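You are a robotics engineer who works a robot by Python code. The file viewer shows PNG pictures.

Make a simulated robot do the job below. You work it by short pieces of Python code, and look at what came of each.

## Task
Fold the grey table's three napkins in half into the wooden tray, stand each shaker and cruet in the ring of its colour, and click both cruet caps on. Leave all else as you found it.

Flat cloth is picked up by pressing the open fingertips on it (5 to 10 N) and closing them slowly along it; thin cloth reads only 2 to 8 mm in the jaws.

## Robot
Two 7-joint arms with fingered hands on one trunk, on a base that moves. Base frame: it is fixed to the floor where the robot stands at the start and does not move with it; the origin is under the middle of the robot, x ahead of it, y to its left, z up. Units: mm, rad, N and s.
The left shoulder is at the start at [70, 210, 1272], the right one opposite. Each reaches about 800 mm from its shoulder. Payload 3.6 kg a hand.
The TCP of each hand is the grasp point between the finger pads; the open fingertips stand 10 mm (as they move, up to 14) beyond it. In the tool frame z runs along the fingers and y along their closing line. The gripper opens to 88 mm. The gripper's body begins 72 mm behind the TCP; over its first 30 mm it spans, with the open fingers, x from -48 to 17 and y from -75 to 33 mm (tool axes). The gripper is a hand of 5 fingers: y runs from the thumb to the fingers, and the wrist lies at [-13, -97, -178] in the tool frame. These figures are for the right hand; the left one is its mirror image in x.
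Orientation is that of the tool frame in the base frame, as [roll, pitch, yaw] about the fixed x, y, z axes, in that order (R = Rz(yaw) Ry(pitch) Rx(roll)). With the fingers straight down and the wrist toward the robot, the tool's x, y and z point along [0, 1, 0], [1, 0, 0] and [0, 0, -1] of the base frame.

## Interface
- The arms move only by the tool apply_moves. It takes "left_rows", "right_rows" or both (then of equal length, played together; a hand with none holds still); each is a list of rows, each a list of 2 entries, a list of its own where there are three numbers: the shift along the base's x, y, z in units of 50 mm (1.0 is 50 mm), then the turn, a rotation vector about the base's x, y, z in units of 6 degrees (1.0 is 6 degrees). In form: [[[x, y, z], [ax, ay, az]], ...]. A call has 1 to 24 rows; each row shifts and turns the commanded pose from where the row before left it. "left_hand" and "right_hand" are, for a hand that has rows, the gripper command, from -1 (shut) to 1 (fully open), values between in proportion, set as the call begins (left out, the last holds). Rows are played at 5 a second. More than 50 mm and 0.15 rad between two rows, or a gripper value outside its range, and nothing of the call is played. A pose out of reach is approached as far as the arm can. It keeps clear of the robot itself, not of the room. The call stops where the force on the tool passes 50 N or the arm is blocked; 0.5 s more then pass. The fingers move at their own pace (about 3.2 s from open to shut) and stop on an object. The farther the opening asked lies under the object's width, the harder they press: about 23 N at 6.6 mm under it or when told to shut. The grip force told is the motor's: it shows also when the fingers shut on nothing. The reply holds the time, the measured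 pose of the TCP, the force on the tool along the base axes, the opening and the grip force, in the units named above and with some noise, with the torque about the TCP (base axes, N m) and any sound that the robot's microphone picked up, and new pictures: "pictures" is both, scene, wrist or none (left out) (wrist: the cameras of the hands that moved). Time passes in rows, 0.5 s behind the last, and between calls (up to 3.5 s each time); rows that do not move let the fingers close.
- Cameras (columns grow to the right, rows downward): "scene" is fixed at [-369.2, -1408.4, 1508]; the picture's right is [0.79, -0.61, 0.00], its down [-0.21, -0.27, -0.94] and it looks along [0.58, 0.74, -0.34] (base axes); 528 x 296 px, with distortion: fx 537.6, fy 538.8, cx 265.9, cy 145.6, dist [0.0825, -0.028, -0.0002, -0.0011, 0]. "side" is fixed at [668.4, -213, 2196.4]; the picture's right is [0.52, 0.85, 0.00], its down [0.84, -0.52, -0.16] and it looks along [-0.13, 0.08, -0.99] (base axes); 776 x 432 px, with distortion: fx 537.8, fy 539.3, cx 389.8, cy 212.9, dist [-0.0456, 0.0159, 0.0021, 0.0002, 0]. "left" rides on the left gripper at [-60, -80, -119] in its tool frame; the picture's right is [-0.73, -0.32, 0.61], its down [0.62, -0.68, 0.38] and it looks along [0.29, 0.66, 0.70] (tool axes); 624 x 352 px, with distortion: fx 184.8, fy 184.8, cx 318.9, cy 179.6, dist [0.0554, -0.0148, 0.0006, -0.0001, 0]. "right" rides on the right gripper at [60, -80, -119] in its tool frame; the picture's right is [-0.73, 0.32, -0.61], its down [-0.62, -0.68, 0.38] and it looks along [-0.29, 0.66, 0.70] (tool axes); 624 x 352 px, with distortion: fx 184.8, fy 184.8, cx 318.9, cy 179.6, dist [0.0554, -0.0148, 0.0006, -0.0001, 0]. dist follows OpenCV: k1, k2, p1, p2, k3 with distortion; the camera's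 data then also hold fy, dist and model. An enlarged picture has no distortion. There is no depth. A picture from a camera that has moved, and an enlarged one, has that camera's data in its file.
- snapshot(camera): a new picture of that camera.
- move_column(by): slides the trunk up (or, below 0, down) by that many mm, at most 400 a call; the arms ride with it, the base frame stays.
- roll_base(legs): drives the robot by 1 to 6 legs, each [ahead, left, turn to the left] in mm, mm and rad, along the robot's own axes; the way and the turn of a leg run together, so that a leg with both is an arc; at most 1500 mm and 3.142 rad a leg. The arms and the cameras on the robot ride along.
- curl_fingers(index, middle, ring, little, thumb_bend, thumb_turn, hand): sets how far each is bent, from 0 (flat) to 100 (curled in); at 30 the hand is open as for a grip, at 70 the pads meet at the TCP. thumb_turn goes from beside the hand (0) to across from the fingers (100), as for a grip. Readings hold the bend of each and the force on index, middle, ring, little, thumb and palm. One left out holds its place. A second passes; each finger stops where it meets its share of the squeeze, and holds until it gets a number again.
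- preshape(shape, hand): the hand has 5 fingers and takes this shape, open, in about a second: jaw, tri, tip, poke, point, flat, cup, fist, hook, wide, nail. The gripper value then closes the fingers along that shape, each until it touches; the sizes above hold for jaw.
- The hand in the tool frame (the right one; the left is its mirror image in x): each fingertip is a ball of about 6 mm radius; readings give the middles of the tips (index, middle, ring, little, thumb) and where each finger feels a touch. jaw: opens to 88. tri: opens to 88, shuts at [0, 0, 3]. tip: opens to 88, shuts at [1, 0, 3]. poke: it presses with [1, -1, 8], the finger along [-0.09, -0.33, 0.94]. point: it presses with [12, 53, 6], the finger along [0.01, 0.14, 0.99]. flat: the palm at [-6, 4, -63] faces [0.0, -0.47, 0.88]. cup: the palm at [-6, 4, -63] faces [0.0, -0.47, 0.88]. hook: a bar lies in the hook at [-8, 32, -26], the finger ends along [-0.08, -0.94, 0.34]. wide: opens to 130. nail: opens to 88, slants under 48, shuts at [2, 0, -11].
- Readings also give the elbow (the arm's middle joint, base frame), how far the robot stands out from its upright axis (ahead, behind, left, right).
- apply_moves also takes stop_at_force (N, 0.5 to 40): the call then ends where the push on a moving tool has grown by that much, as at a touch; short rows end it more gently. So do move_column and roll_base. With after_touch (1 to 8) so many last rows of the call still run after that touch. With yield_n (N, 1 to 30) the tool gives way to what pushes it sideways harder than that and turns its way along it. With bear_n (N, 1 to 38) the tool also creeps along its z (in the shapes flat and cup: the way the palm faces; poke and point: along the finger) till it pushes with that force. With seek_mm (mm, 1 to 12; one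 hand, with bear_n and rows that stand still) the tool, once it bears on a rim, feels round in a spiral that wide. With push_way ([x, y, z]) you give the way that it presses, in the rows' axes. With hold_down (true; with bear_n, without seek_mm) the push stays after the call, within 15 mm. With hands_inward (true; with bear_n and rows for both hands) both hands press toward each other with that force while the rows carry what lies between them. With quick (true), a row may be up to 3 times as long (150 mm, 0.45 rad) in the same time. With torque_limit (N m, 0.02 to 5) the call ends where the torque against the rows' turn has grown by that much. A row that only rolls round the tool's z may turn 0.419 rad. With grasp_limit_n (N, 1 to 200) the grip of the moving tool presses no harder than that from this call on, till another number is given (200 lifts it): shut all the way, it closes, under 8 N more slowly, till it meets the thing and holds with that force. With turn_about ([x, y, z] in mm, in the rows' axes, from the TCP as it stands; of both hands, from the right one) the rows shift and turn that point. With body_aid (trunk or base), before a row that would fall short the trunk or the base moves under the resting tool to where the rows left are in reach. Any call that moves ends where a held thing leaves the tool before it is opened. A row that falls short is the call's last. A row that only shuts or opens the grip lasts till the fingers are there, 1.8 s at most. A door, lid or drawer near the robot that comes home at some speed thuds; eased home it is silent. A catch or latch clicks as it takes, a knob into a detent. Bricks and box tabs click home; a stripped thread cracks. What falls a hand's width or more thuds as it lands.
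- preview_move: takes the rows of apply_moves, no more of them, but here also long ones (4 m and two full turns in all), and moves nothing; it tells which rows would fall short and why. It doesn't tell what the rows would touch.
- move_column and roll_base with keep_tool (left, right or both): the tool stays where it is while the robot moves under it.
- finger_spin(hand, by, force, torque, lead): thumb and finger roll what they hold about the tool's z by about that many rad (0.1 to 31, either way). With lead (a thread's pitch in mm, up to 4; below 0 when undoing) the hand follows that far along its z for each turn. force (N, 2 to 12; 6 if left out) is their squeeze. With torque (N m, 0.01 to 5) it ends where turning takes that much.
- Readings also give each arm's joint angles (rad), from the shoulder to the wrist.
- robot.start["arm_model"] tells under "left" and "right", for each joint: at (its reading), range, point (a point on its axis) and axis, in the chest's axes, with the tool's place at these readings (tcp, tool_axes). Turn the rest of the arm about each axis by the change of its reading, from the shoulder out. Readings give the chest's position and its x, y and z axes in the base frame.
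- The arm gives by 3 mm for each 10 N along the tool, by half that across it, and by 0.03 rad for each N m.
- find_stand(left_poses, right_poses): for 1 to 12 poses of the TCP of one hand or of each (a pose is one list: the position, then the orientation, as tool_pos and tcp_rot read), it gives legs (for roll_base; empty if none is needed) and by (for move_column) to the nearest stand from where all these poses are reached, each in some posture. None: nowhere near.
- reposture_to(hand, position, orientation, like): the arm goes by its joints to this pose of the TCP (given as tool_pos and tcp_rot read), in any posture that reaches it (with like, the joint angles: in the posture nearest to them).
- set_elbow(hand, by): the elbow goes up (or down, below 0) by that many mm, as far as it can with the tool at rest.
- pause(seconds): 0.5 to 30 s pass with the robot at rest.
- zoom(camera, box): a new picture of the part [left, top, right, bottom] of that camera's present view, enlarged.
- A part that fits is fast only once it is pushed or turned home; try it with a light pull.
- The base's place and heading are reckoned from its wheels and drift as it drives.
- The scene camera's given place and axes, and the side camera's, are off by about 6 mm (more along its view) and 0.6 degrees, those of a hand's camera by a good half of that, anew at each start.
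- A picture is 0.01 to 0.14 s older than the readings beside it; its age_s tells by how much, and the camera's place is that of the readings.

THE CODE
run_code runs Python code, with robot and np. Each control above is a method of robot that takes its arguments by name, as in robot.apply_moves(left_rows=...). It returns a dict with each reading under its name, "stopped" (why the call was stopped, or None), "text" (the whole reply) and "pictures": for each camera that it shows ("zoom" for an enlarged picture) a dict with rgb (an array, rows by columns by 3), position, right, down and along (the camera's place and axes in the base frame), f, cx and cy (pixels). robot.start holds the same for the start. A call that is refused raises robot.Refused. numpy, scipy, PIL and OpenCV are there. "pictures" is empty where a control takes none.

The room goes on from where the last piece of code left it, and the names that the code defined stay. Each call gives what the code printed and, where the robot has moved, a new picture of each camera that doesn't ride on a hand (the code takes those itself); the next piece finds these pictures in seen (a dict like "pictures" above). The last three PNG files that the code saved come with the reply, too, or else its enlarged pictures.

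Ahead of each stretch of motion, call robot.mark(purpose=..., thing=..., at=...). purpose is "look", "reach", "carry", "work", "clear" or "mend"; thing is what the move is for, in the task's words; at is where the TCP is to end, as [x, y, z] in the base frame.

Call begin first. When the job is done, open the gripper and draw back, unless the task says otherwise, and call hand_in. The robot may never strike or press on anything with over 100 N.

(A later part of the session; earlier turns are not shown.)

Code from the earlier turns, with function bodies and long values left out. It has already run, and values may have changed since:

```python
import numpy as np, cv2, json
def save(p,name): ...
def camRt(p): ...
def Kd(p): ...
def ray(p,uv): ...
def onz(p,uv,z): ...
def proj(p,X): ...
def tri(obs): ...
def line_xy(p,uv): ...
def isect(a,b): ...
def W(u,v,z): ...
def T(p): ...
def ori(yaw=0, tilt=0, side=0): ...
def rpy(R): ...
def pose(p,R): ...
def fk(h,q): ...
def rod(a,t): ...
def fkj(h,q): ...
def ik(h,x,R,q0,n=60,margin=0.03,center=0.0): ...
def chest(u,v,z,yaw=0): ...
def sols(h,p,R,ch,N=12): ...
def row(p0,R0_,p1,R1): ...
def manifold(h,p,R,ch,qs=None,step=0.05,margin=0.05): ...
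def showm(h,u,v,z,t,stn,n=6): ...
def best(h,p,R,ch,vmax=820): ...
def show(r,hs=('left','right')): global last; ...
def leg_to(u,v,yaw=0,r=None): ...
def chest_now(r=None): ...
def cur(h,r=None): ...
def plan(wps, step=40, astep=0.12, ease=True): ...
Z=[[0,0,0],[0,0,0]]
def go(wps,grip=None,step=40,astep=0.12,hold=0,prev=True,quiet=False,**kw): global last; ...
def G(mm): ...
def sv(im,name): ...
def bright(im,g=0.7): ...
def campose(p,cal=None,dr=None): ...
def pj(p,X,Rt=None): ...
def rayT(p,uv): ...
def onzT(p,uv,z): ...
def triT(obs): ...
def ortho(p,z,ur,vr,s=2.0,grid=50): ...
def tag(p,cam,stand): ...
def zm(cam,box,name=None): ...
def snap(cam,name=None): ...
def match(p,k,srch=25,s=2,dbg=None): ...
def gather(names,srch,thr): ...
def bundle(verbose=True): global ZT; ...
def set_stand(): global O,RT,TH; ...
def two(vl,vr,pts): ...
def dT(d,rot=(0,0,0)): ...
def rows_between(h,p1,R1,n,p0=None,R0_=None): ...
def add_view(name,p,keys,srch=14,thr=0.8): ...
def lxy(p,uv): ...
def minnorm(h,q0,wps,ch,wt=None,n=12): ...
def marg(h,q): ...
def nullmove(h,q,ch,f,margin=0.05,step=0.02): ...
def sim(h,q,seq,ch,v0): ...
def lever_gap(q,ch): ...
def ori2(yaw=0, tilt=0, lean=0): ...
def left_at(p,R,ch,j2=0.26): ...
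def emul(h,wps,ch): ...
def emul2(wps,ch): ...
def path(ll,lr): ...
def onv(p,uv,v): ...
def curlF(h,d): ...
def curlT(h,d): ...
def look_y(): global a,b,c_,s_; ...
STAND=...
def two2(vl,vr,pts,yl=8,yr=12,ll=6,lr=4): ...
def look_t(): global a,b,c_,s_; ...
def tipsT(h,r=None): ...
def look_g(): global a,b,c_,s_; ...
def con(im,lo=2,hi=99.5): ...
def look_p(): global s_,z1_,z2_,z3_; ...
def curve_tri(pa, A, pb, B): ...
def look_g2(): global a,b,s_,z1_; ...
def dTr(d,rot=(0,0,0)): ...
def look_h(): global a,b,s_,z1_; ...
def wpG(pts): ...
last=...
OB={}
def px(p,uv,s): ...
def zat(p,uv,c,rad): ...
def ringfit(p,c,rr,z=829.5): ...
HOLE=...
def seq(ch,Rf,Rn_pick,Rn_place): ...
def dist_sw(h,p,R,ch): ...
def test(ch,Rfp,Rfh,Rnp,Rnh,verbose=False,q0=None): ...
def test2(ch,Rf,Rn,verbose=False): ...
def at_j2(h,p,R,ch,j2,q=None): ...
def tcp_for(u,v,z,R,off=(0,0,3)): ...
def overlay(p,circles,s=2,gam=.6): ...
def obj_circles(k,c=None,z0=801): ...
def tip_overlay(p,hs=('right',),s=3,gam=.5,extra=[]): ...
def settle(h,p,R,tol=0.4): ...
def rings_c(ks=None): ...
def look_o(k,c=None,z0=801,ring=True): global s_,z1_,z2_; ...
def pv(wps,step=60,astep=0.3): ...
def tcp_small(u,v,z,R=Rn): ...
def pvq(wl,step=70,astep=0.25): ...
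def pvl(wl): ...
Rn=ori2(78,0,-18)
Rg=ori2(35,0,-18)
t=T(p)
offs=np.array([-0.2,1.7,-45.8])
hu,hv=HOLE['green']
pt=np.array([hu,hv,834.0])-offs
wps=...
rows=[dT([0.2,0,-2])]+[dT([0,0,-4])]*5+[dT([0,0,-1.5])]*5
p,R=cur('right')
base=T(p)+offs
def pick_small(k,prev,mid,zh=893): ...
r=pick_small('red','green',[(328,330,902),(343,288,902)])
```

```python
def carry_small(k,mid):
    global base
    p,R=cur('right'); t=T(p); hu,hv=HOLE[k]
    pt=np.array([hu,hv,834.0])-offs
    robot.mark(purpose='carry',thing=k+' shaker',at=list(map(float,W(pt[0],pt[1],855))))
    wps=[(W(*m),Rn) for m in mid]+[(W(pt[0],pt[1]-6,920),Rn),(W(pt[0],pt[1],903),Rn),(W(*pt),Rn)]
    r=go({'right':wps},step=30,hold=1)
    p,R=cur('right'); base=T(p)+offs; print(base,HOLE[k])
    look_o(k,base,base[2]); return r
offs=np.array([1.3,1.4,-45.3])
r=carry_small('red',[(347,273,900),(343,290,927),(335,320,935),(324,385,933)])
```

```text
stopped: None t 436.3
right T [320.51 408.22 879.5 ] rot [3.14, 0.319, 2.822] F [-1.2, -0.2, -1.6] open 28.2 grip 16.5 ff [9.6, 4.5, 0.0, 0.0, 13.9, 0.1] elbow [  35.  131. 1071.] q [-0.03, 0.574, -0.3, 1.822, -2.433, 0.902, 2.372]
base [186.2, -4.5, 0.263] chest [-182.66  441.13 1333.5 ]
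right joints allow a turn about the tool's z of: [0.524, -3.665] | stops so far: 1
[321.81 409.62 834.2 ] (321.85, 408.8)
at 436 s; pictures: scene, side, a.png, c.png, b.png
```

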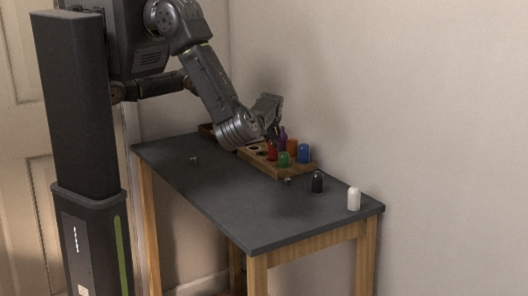

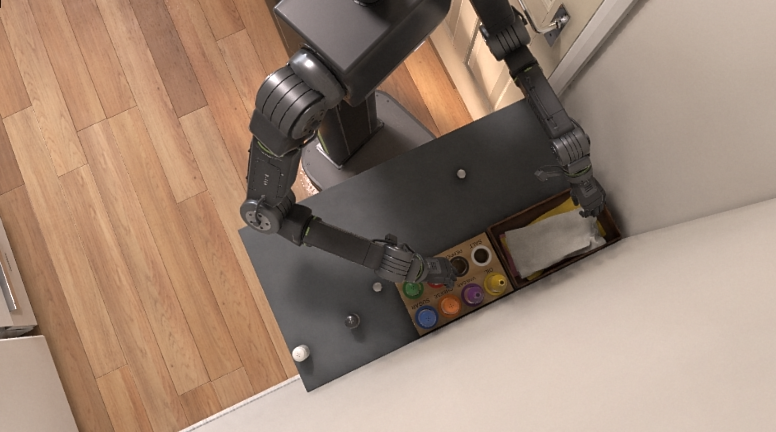

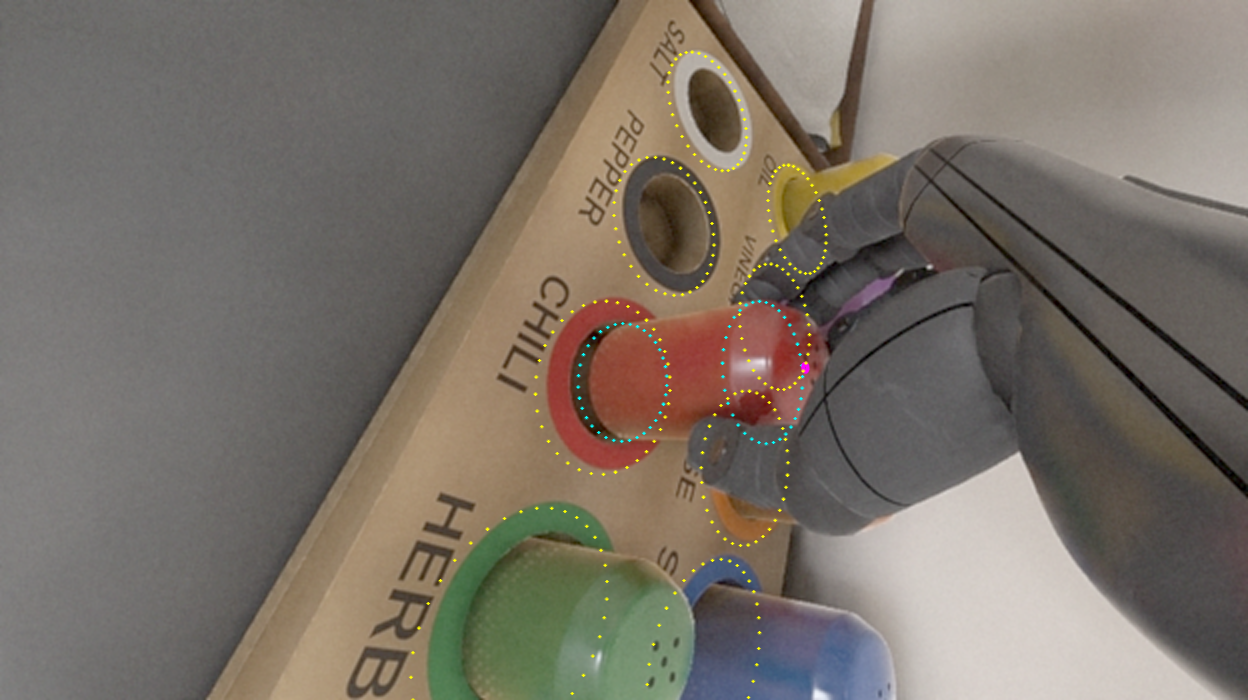

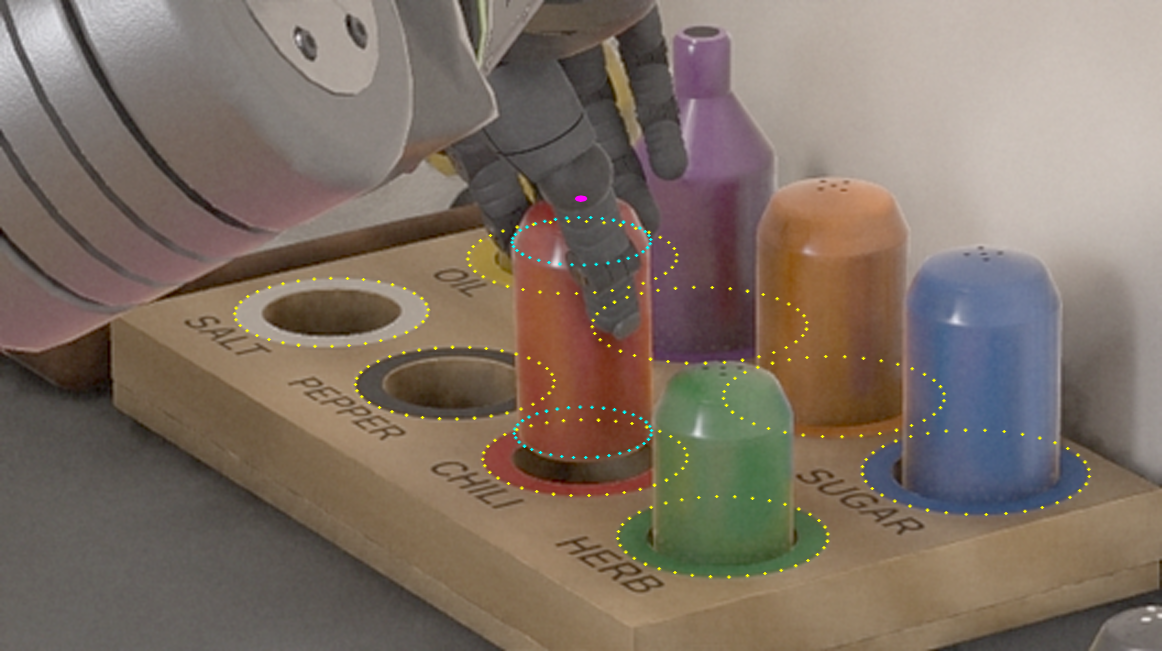

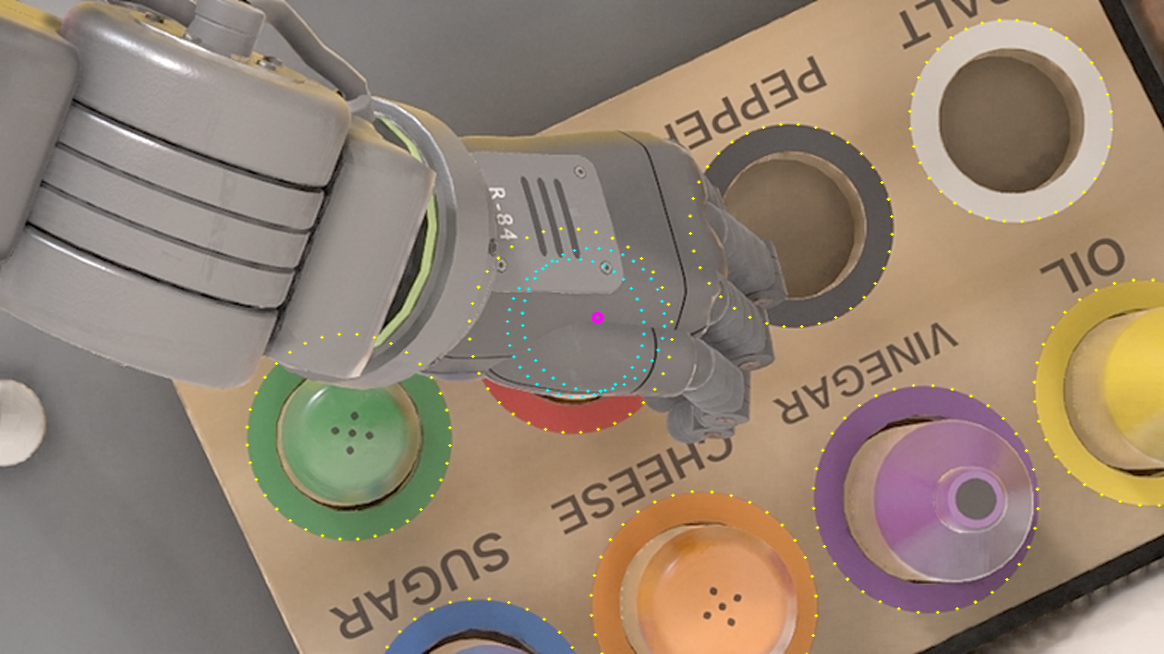

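```python
def lower_in(du=0,dv=0):
    global base
    rows=[dT([du,dv,-2])]+[dT([0,0,-4])]*5+[dT([0,0,-1.5])]*5
    r=robot.apply_moves(right_rows=rows,stop_at_force=4); show(r,['right']); print(r['right_wrist_torque'])
    p,R=cur('right'); base=T(p)+offs; print('base',base)
    return base[2]<810.2
if lower_in(0,-0.6):
    r=pick_small('black','red',[(322,385,900),(328,200,900)])
    look_o('black')
```

```text
stopped: stopped in row 11 (right hand): the force on the tool changed by as much as was asked; the commanded pose now lies on the row's line, as far along as the tool got t 439.1
right T [320.06 407.77 854.2 ] rot [3.14, 0.319, 2.822] F [-0.2, 0.2, -0.1] open 28.6 grip 13.9 ff [8.8, 3.5, 0.0, 0.0, 11.9, 0.1] elbow [  31.  137. 1066.] q [-0.033, 0.546, -0.316, 1.742, -2.428, 0.838, 2.318]
base [186.3, -4.5, 0.263] chest [-182.68  441.33 1333.4 ]
right joints allow a turn about the tool's z of: [0.524, -3.84] | stops so far: 1 | stopped in row 11 (right hand): the force on the tool changed by as much as was asked; the commanded pose now lies on the row's line, as far along as the tool got
[0.1, -0.15, -0.04]
base [321.36 409.17 808.9 ]
stopped: None t 440.6
right T [320.97 407.77 853.6 ] rot [3.14, 0.319, 2.822] F [-0.8, -0.3, -1.4] open 46.2 grip 0.1 ff [0.0, 0.1, 0.0, 0.0, 0.1, 0.0] elbow [  32.  137. 1066.] q [-0.03, 0.546, -0.316, 1.737, -2.426, 0.836, 2.314]
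base [186.2, -4.5, 0.263] chest [-182.77  441.22 1333.5 ]
right joints allow a turn about the tool's z of: [0.524, -3.84] | stops so far: 1
stopped: None t 443.3
right T [330.58 171.81 876.8 ] rot [-3.14, 0.314, 2.816] F [-1.0, -0.6, -0.4] open 46.2 grip 0.1 ff [0.0, 0.0, 0.0, 0.1, 0.0, 0.0] elbow [  -0.   25. 1154.] q [-0.433, 0.909, 0.141, 1.602, -1.602, 0.77, 1.655]
base [186.2, -4.5, 0.263] chest [-182.76  440.32 1334.1 ]
right joints allow a turn about the tool's z of: [1.396, -4.014] | stops so far: 1
stopped: None t 445.1
right T [330.66 172.82 846.8 ] rot [-3.14, 0.312, 2.816] F [-0.7, -0.2, -0.9] open 46.2 grip 0.0 ff [0.0, 0.0, 0.0, 0.0, 0.0, 0.0] elbow [   3.   38. 1138.] q [-0.363, 0.857, 0.077, 1.503, -1.597, 0.757, 1.569]
base [186.2, -4.5, 0.263] chest [-182.86  440.3  1334.  ]
right joints allow a turn about the tool's z of: [1.396, -4.014] | stops so far: 1
stopped: None t 447.0
right T [330.86 172.84 846.9 ] rot [-3.14, 0.312, 2.816] F [-0.6, 0.1, -0.3] open 28.4 grip 16.2 ff [9.0, 3.9, 0.0, 0.0, 12.8, 0.0] elbow [   3.   38. 1138.] q [-0.363, 0.857, 0.077, 1.503, -1.597, 0.757, 1.567]
base [186.2, -4.5, 0.263] chest [-182.87  440.4  1334.  ]
right joints allow a turn about the tool's z of: [1.396, -4.014] | stops so far: 1
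[[332.26 196.88 842.22]
 [345.84 191.63 847.17]
 [355.87 185.31 853.71]
 [365.35 183.92 867.09]
 [327.47 154.75 844.87]]
[0.08, -0.16, -0.04]
at 447 s; pictures: scene, side, a.png, c.png, b.png
```

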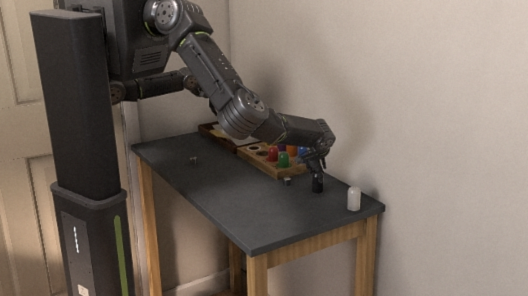

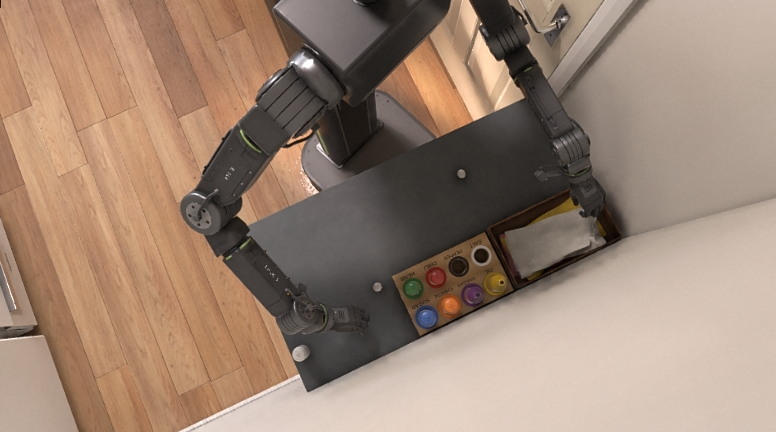

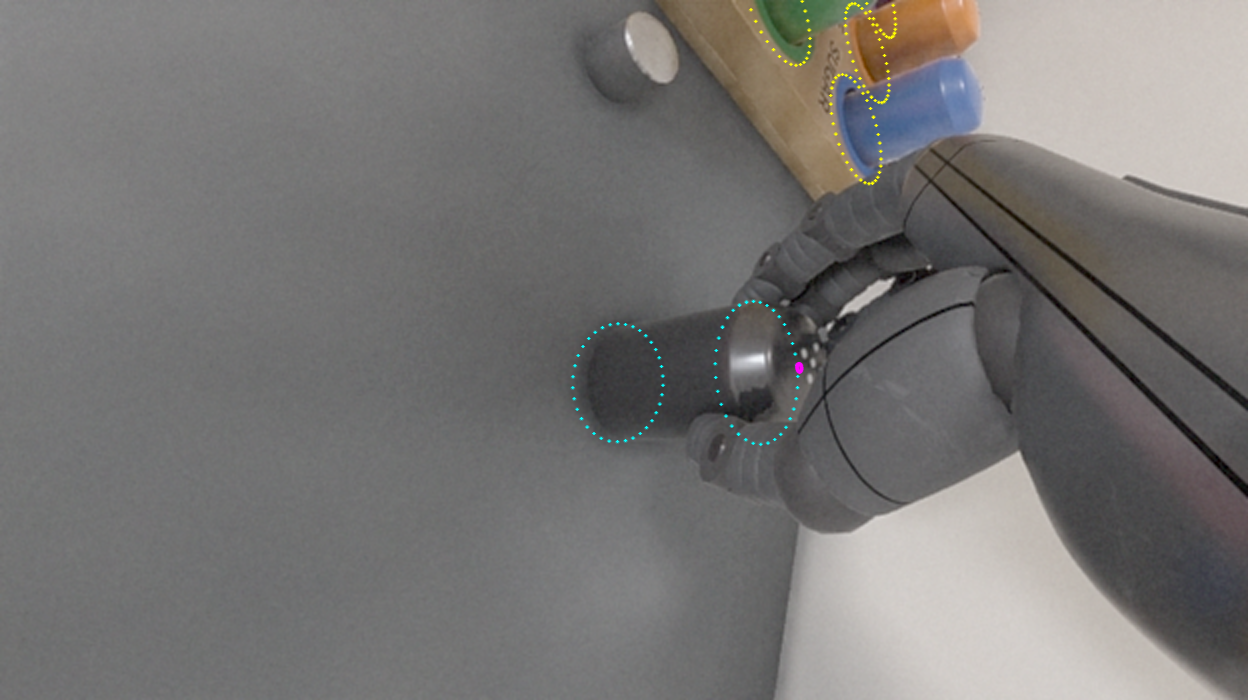

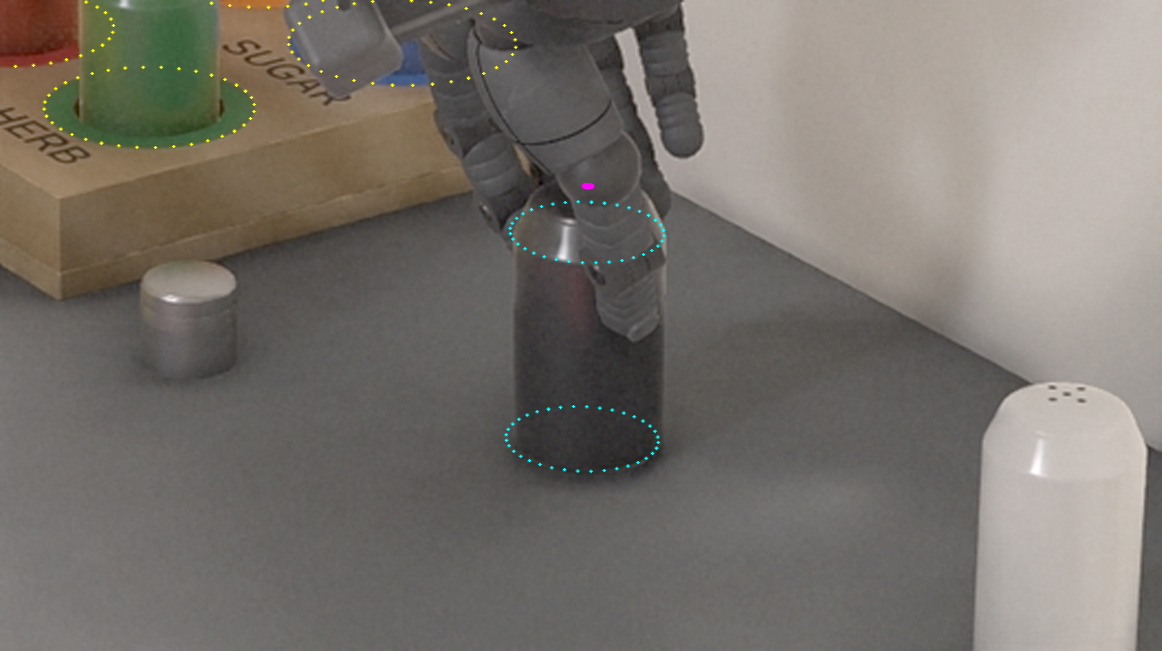

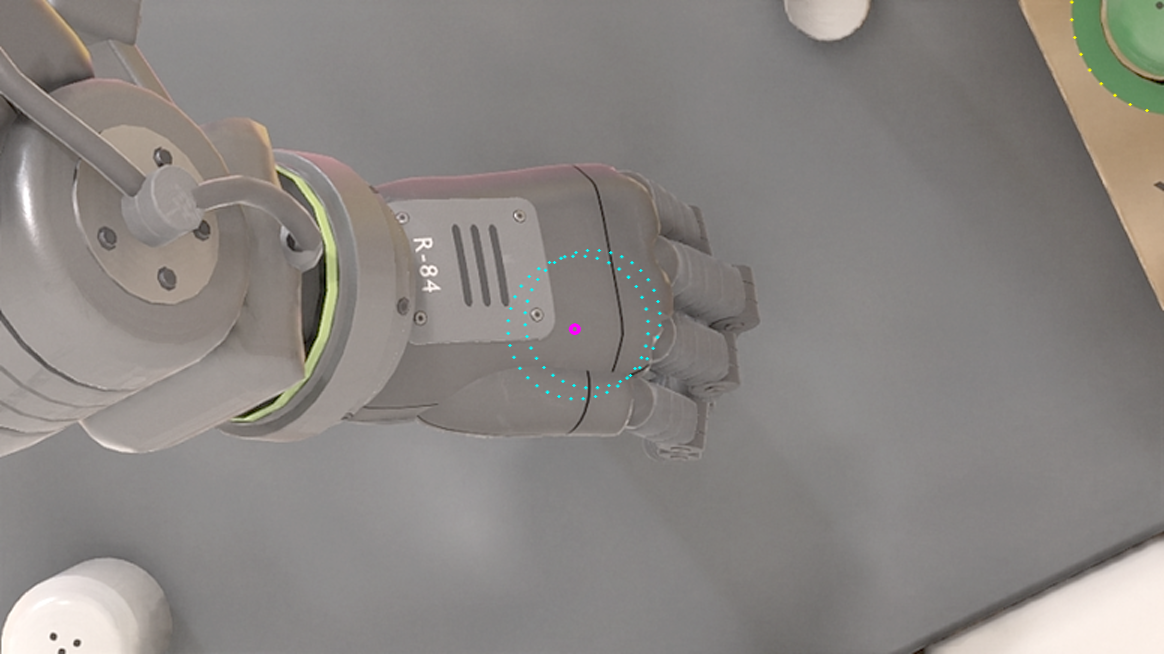

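```python
offs=np.array([1.3,1.3,-45.8])
r=carry_small('black',[(330,175,880),(328,215,918),(324,280,934),(321,448,934)])
```

```text
stopped: None t 450.9
right T [318.8  471.45 879.3 ] rot [3.136, 0.316, 2.814] F [-0.7, 0.1, -1.8] open 27.9 grip 17.5 ff [9.9, 4.0, 0.1, 0.0, 13.6, 0.0] elbow [  51.  174. 1057.] q [0.089, 0.461, -0.428, 1.77, -2.587, 0.937, 2.496]
base [186.2, -4.5, 0.263] chest [-182.6   441.54 1333.5 ]
right joints allow a turn about the tool's z of: [0.175, -3.84] | stops so far: 1
[320.1  472.75 833.5 ] (321.4, 472.8)
at 451 s; pictures: scene, side, a.png, c.png, b.png
```

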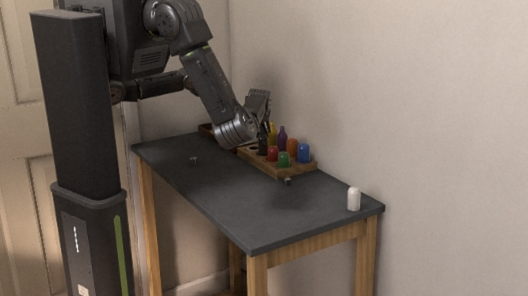

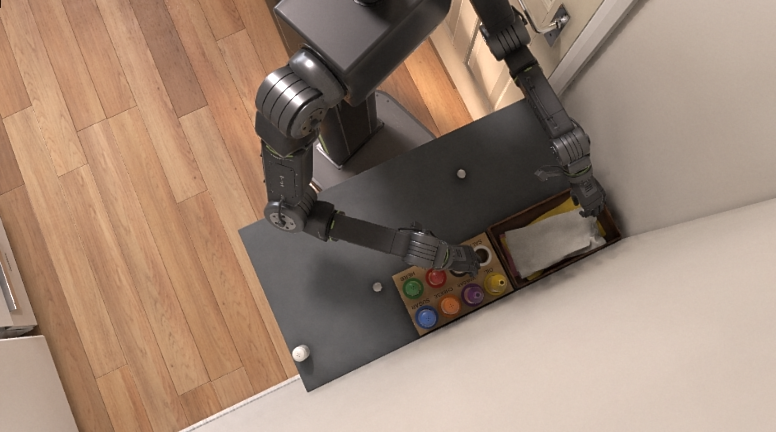

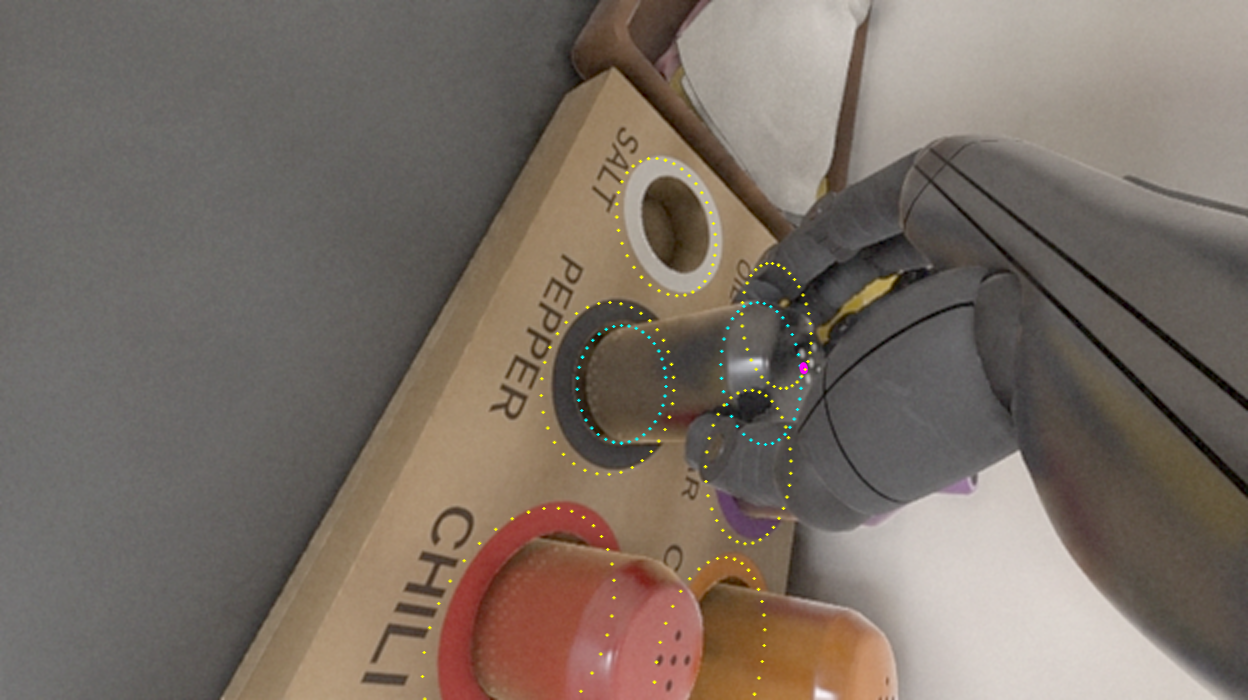

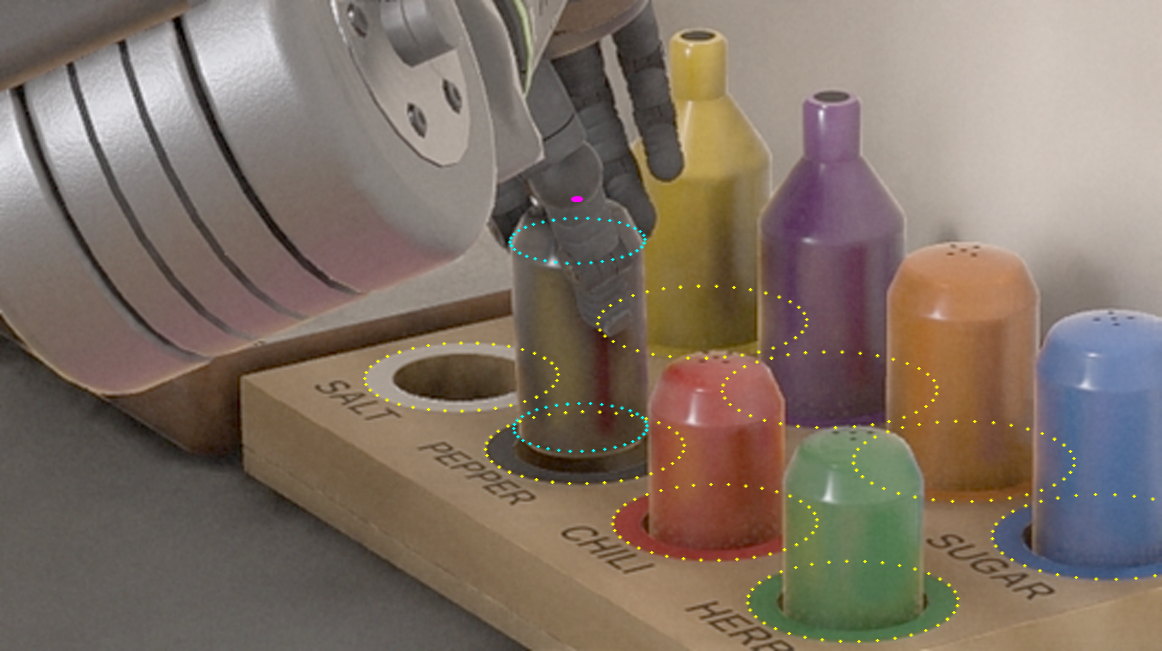

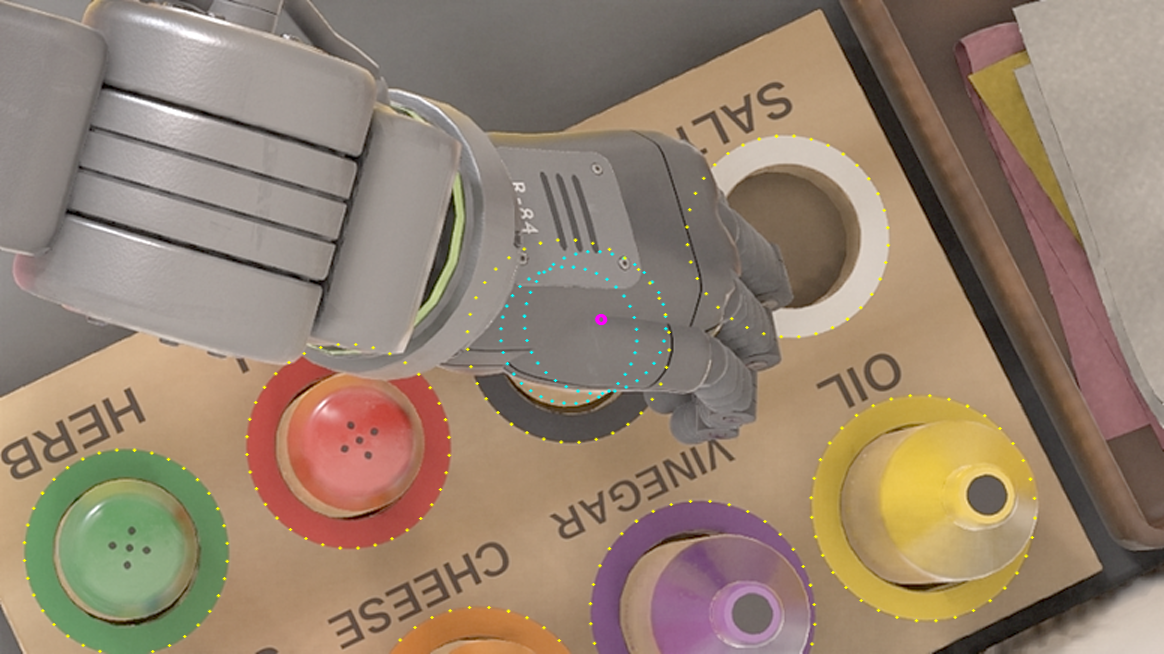

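```python
if lower_in(0.6,0.6):
    def pick_white():
        k='white'; p,R=cur('right'); t=T(p); u,v=OB[k][:2]
        pg=W(u-0.7,v-1.3,847.0)
        robot.mark(purpose='clear',thing='black shaker',at=list(map(float,W(t[0],t[1],893))))
        r=robot.apply_moves(right_rows=[Z]*2,right_hand=G(47)); show(r,['right'])
        robot.mark(purpose='reach',thing='white shaker',at=list(map(float,pg)))
        wps=[(W(t[0],t[1],890),R),(W(320,448,902),R),(W(322,300,902),Rn),(W(345,55,898),Rn),(W(u-0.7,v-1.3,888),Rn),(W(u-0.7,v-1.3,876),Rn)]
        r=go({'right':wps},step=36)
        if r is None or r['stopped']: return r
        r=go({'right':[(pg,Rn)]},step=9,stop_at_force=4)
        if not r['stopped'] and max(r['right_finger forces'])<1:
            r=robot.apply_moves(right_rows=[Z]*3,right_hand=G(23.5)); show(r,['right']); print(tipsT('right')); print(r['right_wrist_torque'])
        return r
    Rn=ori2(84,0,-18)
    r=pick_white()
    look_o('white')
```

```text
stopped: stopped in row 11 (right hand): the force on the tool changed by as much as was asked; the commanded pose now lies on the row's line, as far along as the tool got t 453.6
right T [320.29 471.62 855.4 ] rot [3.134, 0.316, 2.811] F [-0.1, 0.0, 0.1] open 27.9 grip 15.1 ff [9.1, 3.6, 0.0, 0.0, 12.1, 0.0] elbow [  48.  179. 1054.] q [0.086, 0.438, -0.436, 1.688, -2.581, 0.869, 2.452]
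base [186.2, -4.5, 0.263] chest [-182.62  441.64 1333.5 ]
right joints allow a turn about the tool's z of: [0.175, -3.84] | stops so far: 1 | stopped in row 11 (right hand): the force on the tool changed by as much as was asked; the commanded pose now lies on the row's line, as far along as the tool got
[0.1, -0.12, -0.03]
base [321.59 472.92 809.6 ]
stopped: None t 454.9
right T [320.21 471.41 855.2 ] rot [3.136, 0.316, 2.812] F [-0.9, -0.4, -0.7] open 46.2 grip 0.0 ff [0.1, 0.0, 0.0, 0.0, 0.0, 0.0] elbow [  48.  179. 1054.] q [0.086, 0.438, -0.436, 1.688, -2.581, 0.869, 2.452]
base [186.2, -4.5, 0.263] chest [-182.7   441.53 1333.5 ]
right joints allow a turn about the tool's z of: [0.175, -3.84] | stops so far: 1
stopped: None t 458.5
right T [348.71  24.51 875.5 ] rot [-3.14, 0.311, 2.927] F [-0.3, -0.2, -1.0] open 46.4 grip 0.0 ff [0.0, 0.1, 0.0, 0.0, 0.0, 0.1] elbow [  44.   25. 1171.] q [-0.239, 1.005, 0.161, 0.977, -1.216, 1.127, 0.991]
base [186.2, -4.5, 0.263] chest [-182.71  439.82 1333.7 ]
right joints allow a turn about the tool's z of: [3.84, -3.491] | stops so far: 1
stopped: None t 461.2
right T [347.77  25.71 847.  ] rot [3.142, 0.318, 2.918] F [-0.4, -0.9, -0.8] open 46.4 grip 0.0 ff [0.0, 0.1, 0.0, 0.1, 0.0, 0.1] elbow [  53.   39. 1155.] q [-0.141, 0.949, 0.101, 0.855, -1.234, 1.124, 0.908]
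base [186.2, -4.5, 0.263] chest [-182.69  439.72 1333.7 ]
right joints allow a turn about the tool's z of: [4.014, -3.491] | stops so far: 1
stopped: None t 462.9
right T [347.33  26.06 846.8 ] rot [3.142, 0.316, 2.918] F [-0.7, -0.5, -0.8] open 26.4 grip 13.2 ff [8.5, 4.8, 0.0, 0.0, 13.3, 0.0] elbow [  53.   39. 1156.] q [-0.143, 0.949, 0.101, 0.86, -1.236, 1.122, 0.911]
base [186.2, -4.5, 0.263] chest [-182.69  439.72 1333.7 ]
right joints allow a turn about the tool's z of: [4.014, -3.491] | stops so far: 1
[[346.32  48.8  841.25]
 [360.09  46.71 846.95]
 [370.78  39.01 854.38]
 [379.69  40.67 866.79]
 [346.3    7.67 844.49]]
[0.09, -0.14, -0.02]
at 463 s; pictures: scene, side, a.png, c.png, b.png
```

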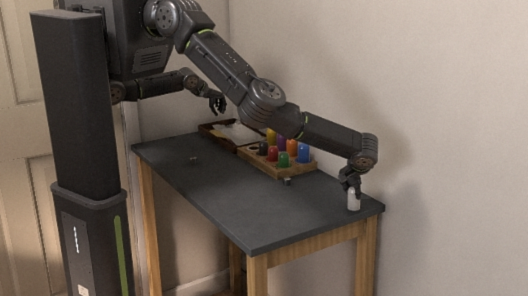

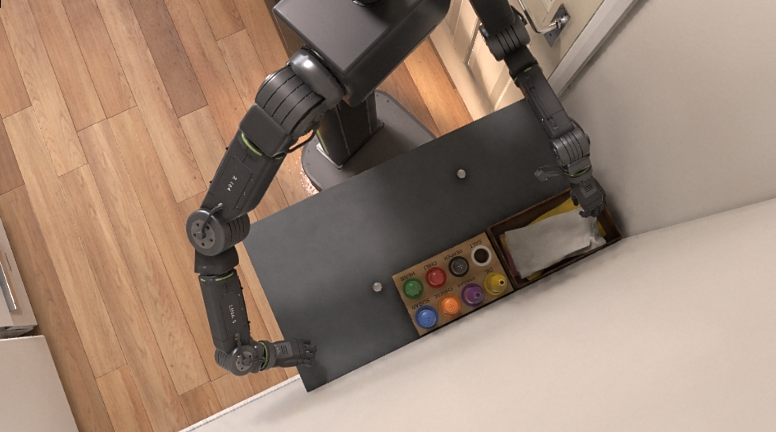

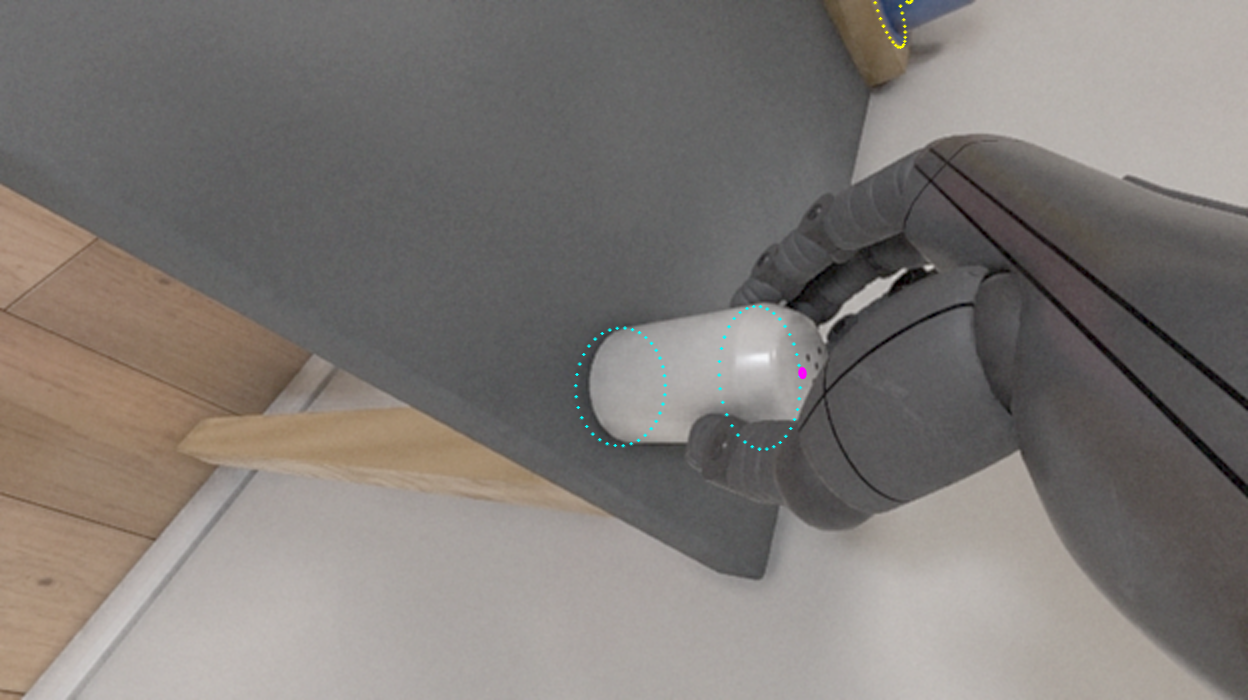

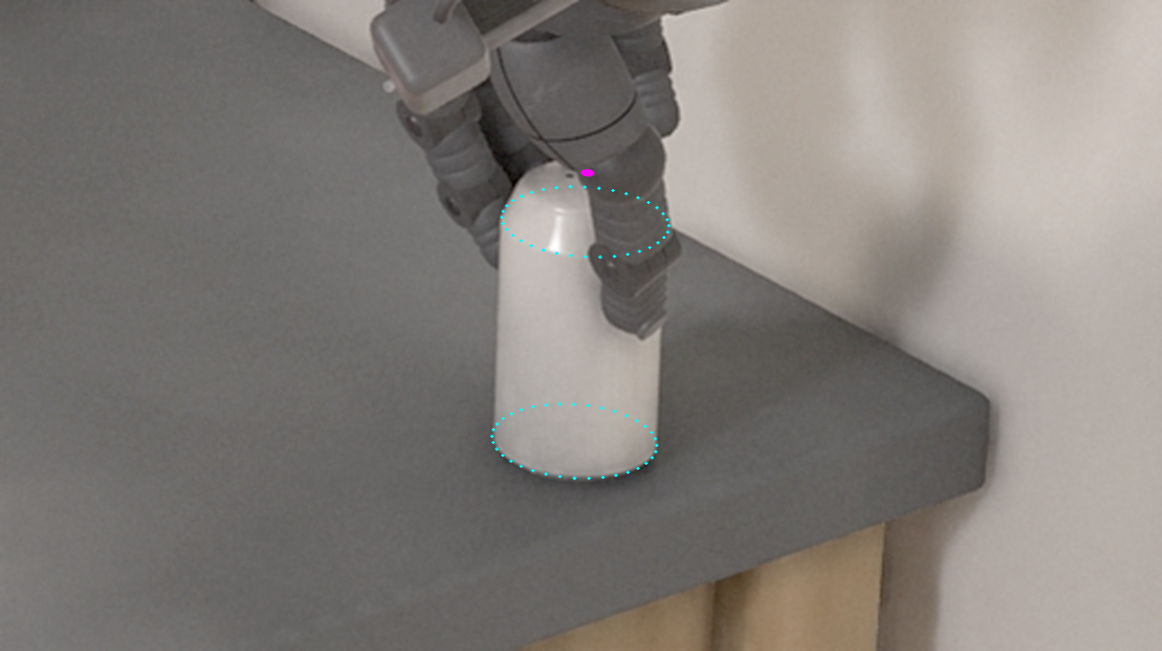

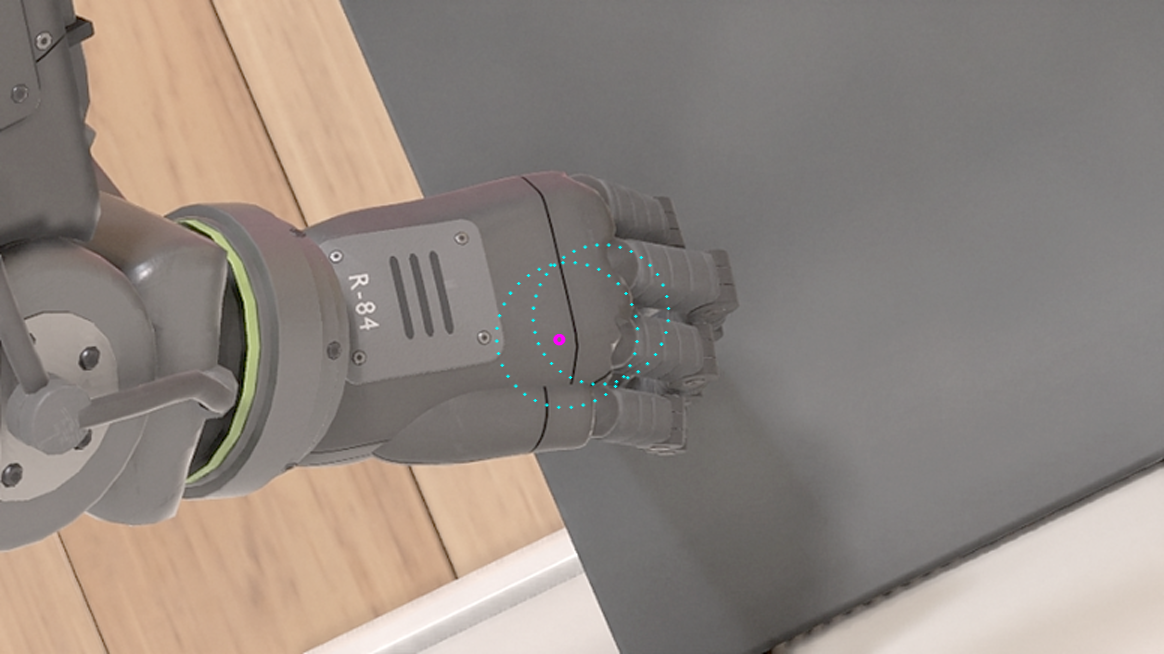

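```python
offs=np.array([1.8,0.9,-45.8])
r=carry_small('white',[(346,28,875),(340,90,910),(326,260,936),(320,512,935)])
```

```text
stopped: None t 468.4
right T [319.2  535.52 880.1 ] rot [3.142, 0.316, 2.918] F [-0.9, -0.4, -1.5] open 27.7 grip 14.8 ff [7.8, 4.8, 0.0, 0.1, 12.5, 0.0] elbow [  83.  212. 1059.] q [0.253, 0.389, -0.59, 1.651, -2.587, 0.941, 2.499]
base [186.2, -4.5, 0.263] chest [-182.44  441.86 1333.2 ]
right joints allow a turn about the tool's z of: [0.175, -5.061] | stops so far: 1
[321.   536.42 834.3 ] (320.95, 536.9)
at 468 s; pictures: scene, side, a.png, c.png, b.png
```

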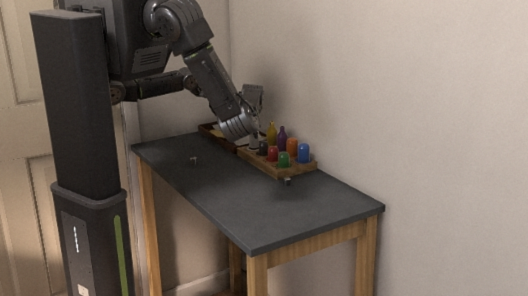

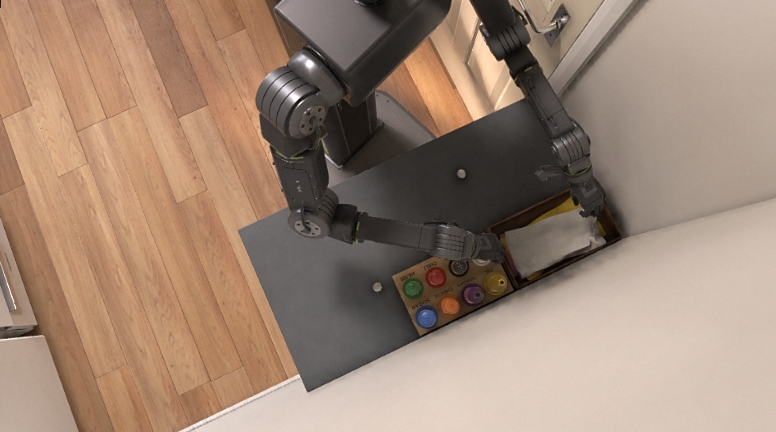

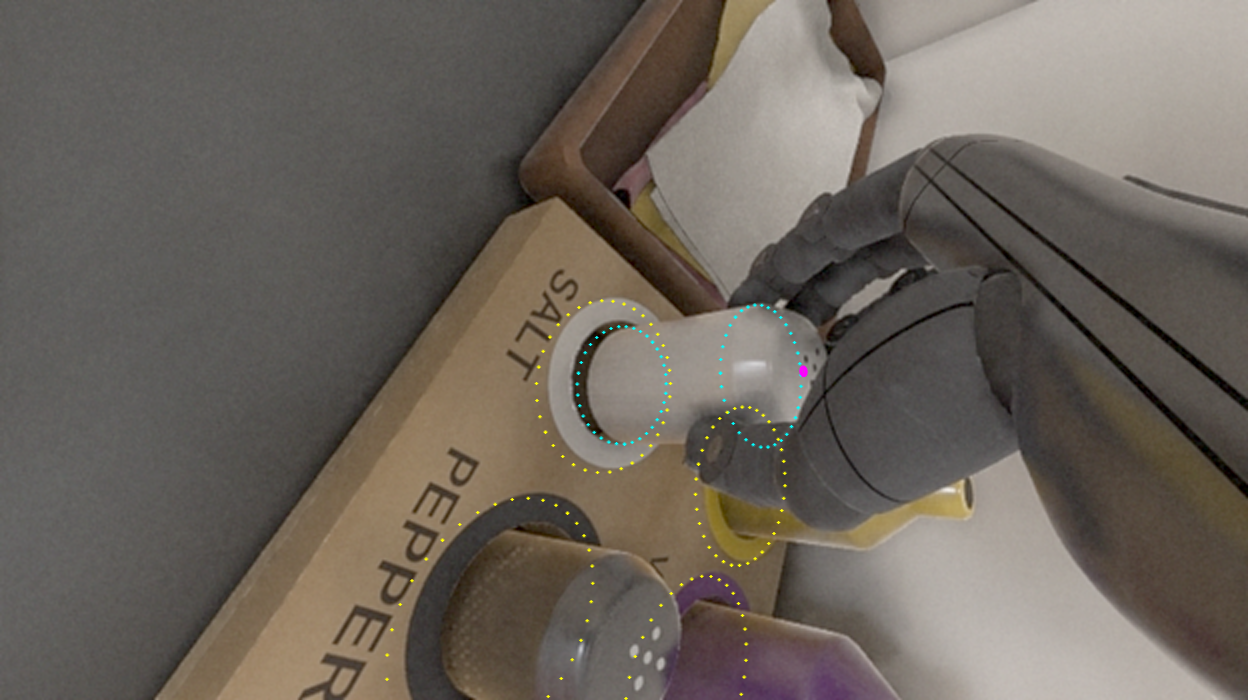

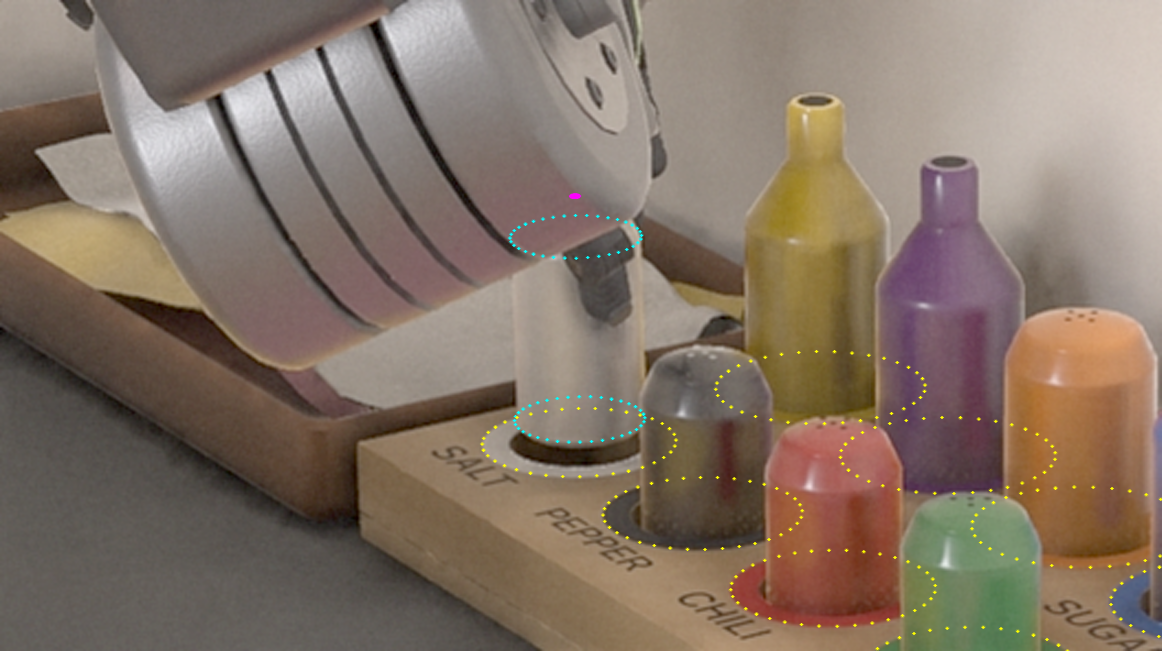

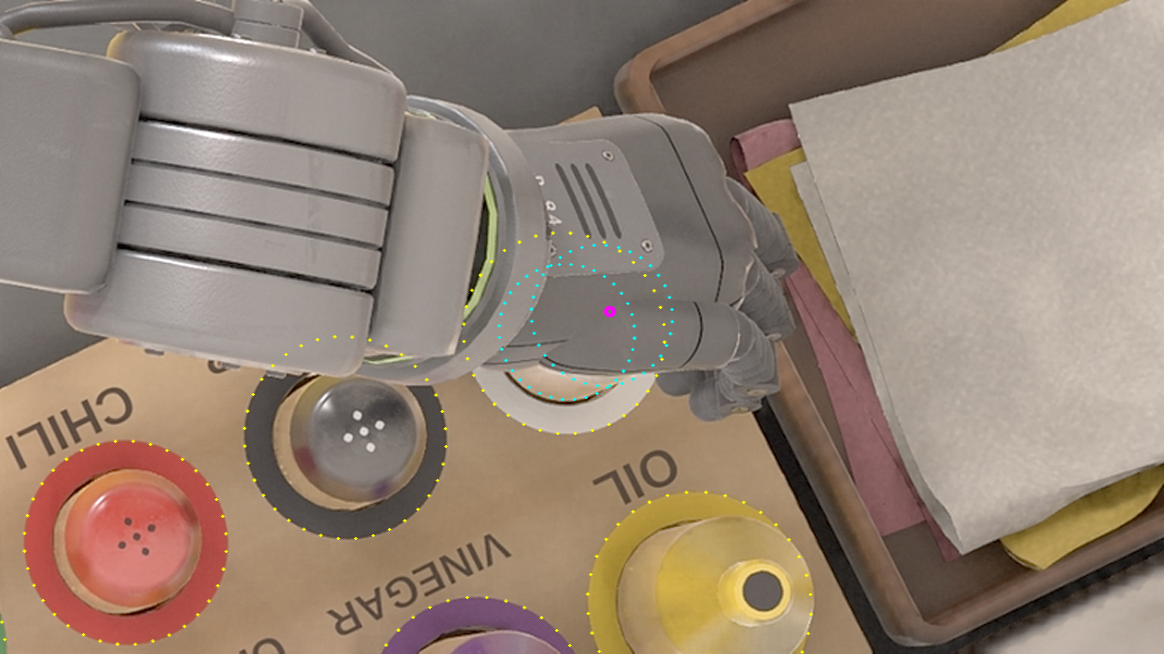

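```python
ok=lower_in(0,0.5)
def bxz(cam,c,w):
    p=tag(dict(seen[cam]),cam,STAND); uv=pj(p,np.array(c,float))[0]; h_=w*0.56
    return [uv[0]-w/2,uv[1]-h_/2,uv[0]+w/2,uv[1]+h_/2]
zc2s=zm('scene',bxz('scene',(105,586,812),60)); zc2t=zm('side',bxz('side',(105,586,822),90))
zc1s=zm('scene',bxz('scene',(281,265,812),60)); zc1t=zm('side',bxz('side',(281,265,822),90))
def capc(c,z0=801): return [((c[0],c[1],z0+0.5),11.8,(0,255,255)),((c[0],c[1],z0+20),11.8,(255,0,255))]
sv(overlay(zc2s,capc((105,586)),2.2),'a.png'); sv(overlay(zc2t,capc((105,586)),1.5),'b.png'); sv(overlay(zc1s,capc(OB['cap1']),2.2),'c.png')
```

```text
stopped: stopped in row 11 (right hand): the force on the tool changed by as much as was asked; the commanded pose now lies on the row's line, as far along as the tool got t 471.3
right T [319.05 535.91 854.6 ] rot [3.142, 0.316, 2.918] F [-0.2, -0.6, -0.1] open 27.7 grip 14.9 ff [8.3, 4.6, 0.0, 0.1, 12.9, 0.1] elbow [  82.  216. 1058.] q [0.251, 0.379, -0.618, 1.564, -2.581, 0.857, 2.473]
base [186.2, -4.5, 0.263] chest [-182.54  441.85 1334.1 ]
right joints allow a turn about the tool's z of: [0.175, -5.061] | stops so far: 1 | stopped in row 11 (right hand): the force on the tool changed by as much as was asked; the commanded pose now lies on the row's line, as far along as the tool got
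[0.12, -0.11, -0.02]
base [320.85 536.81 808.8 ]
at 471 s; pictures: scene, side, a.png, b.png, c.png
```

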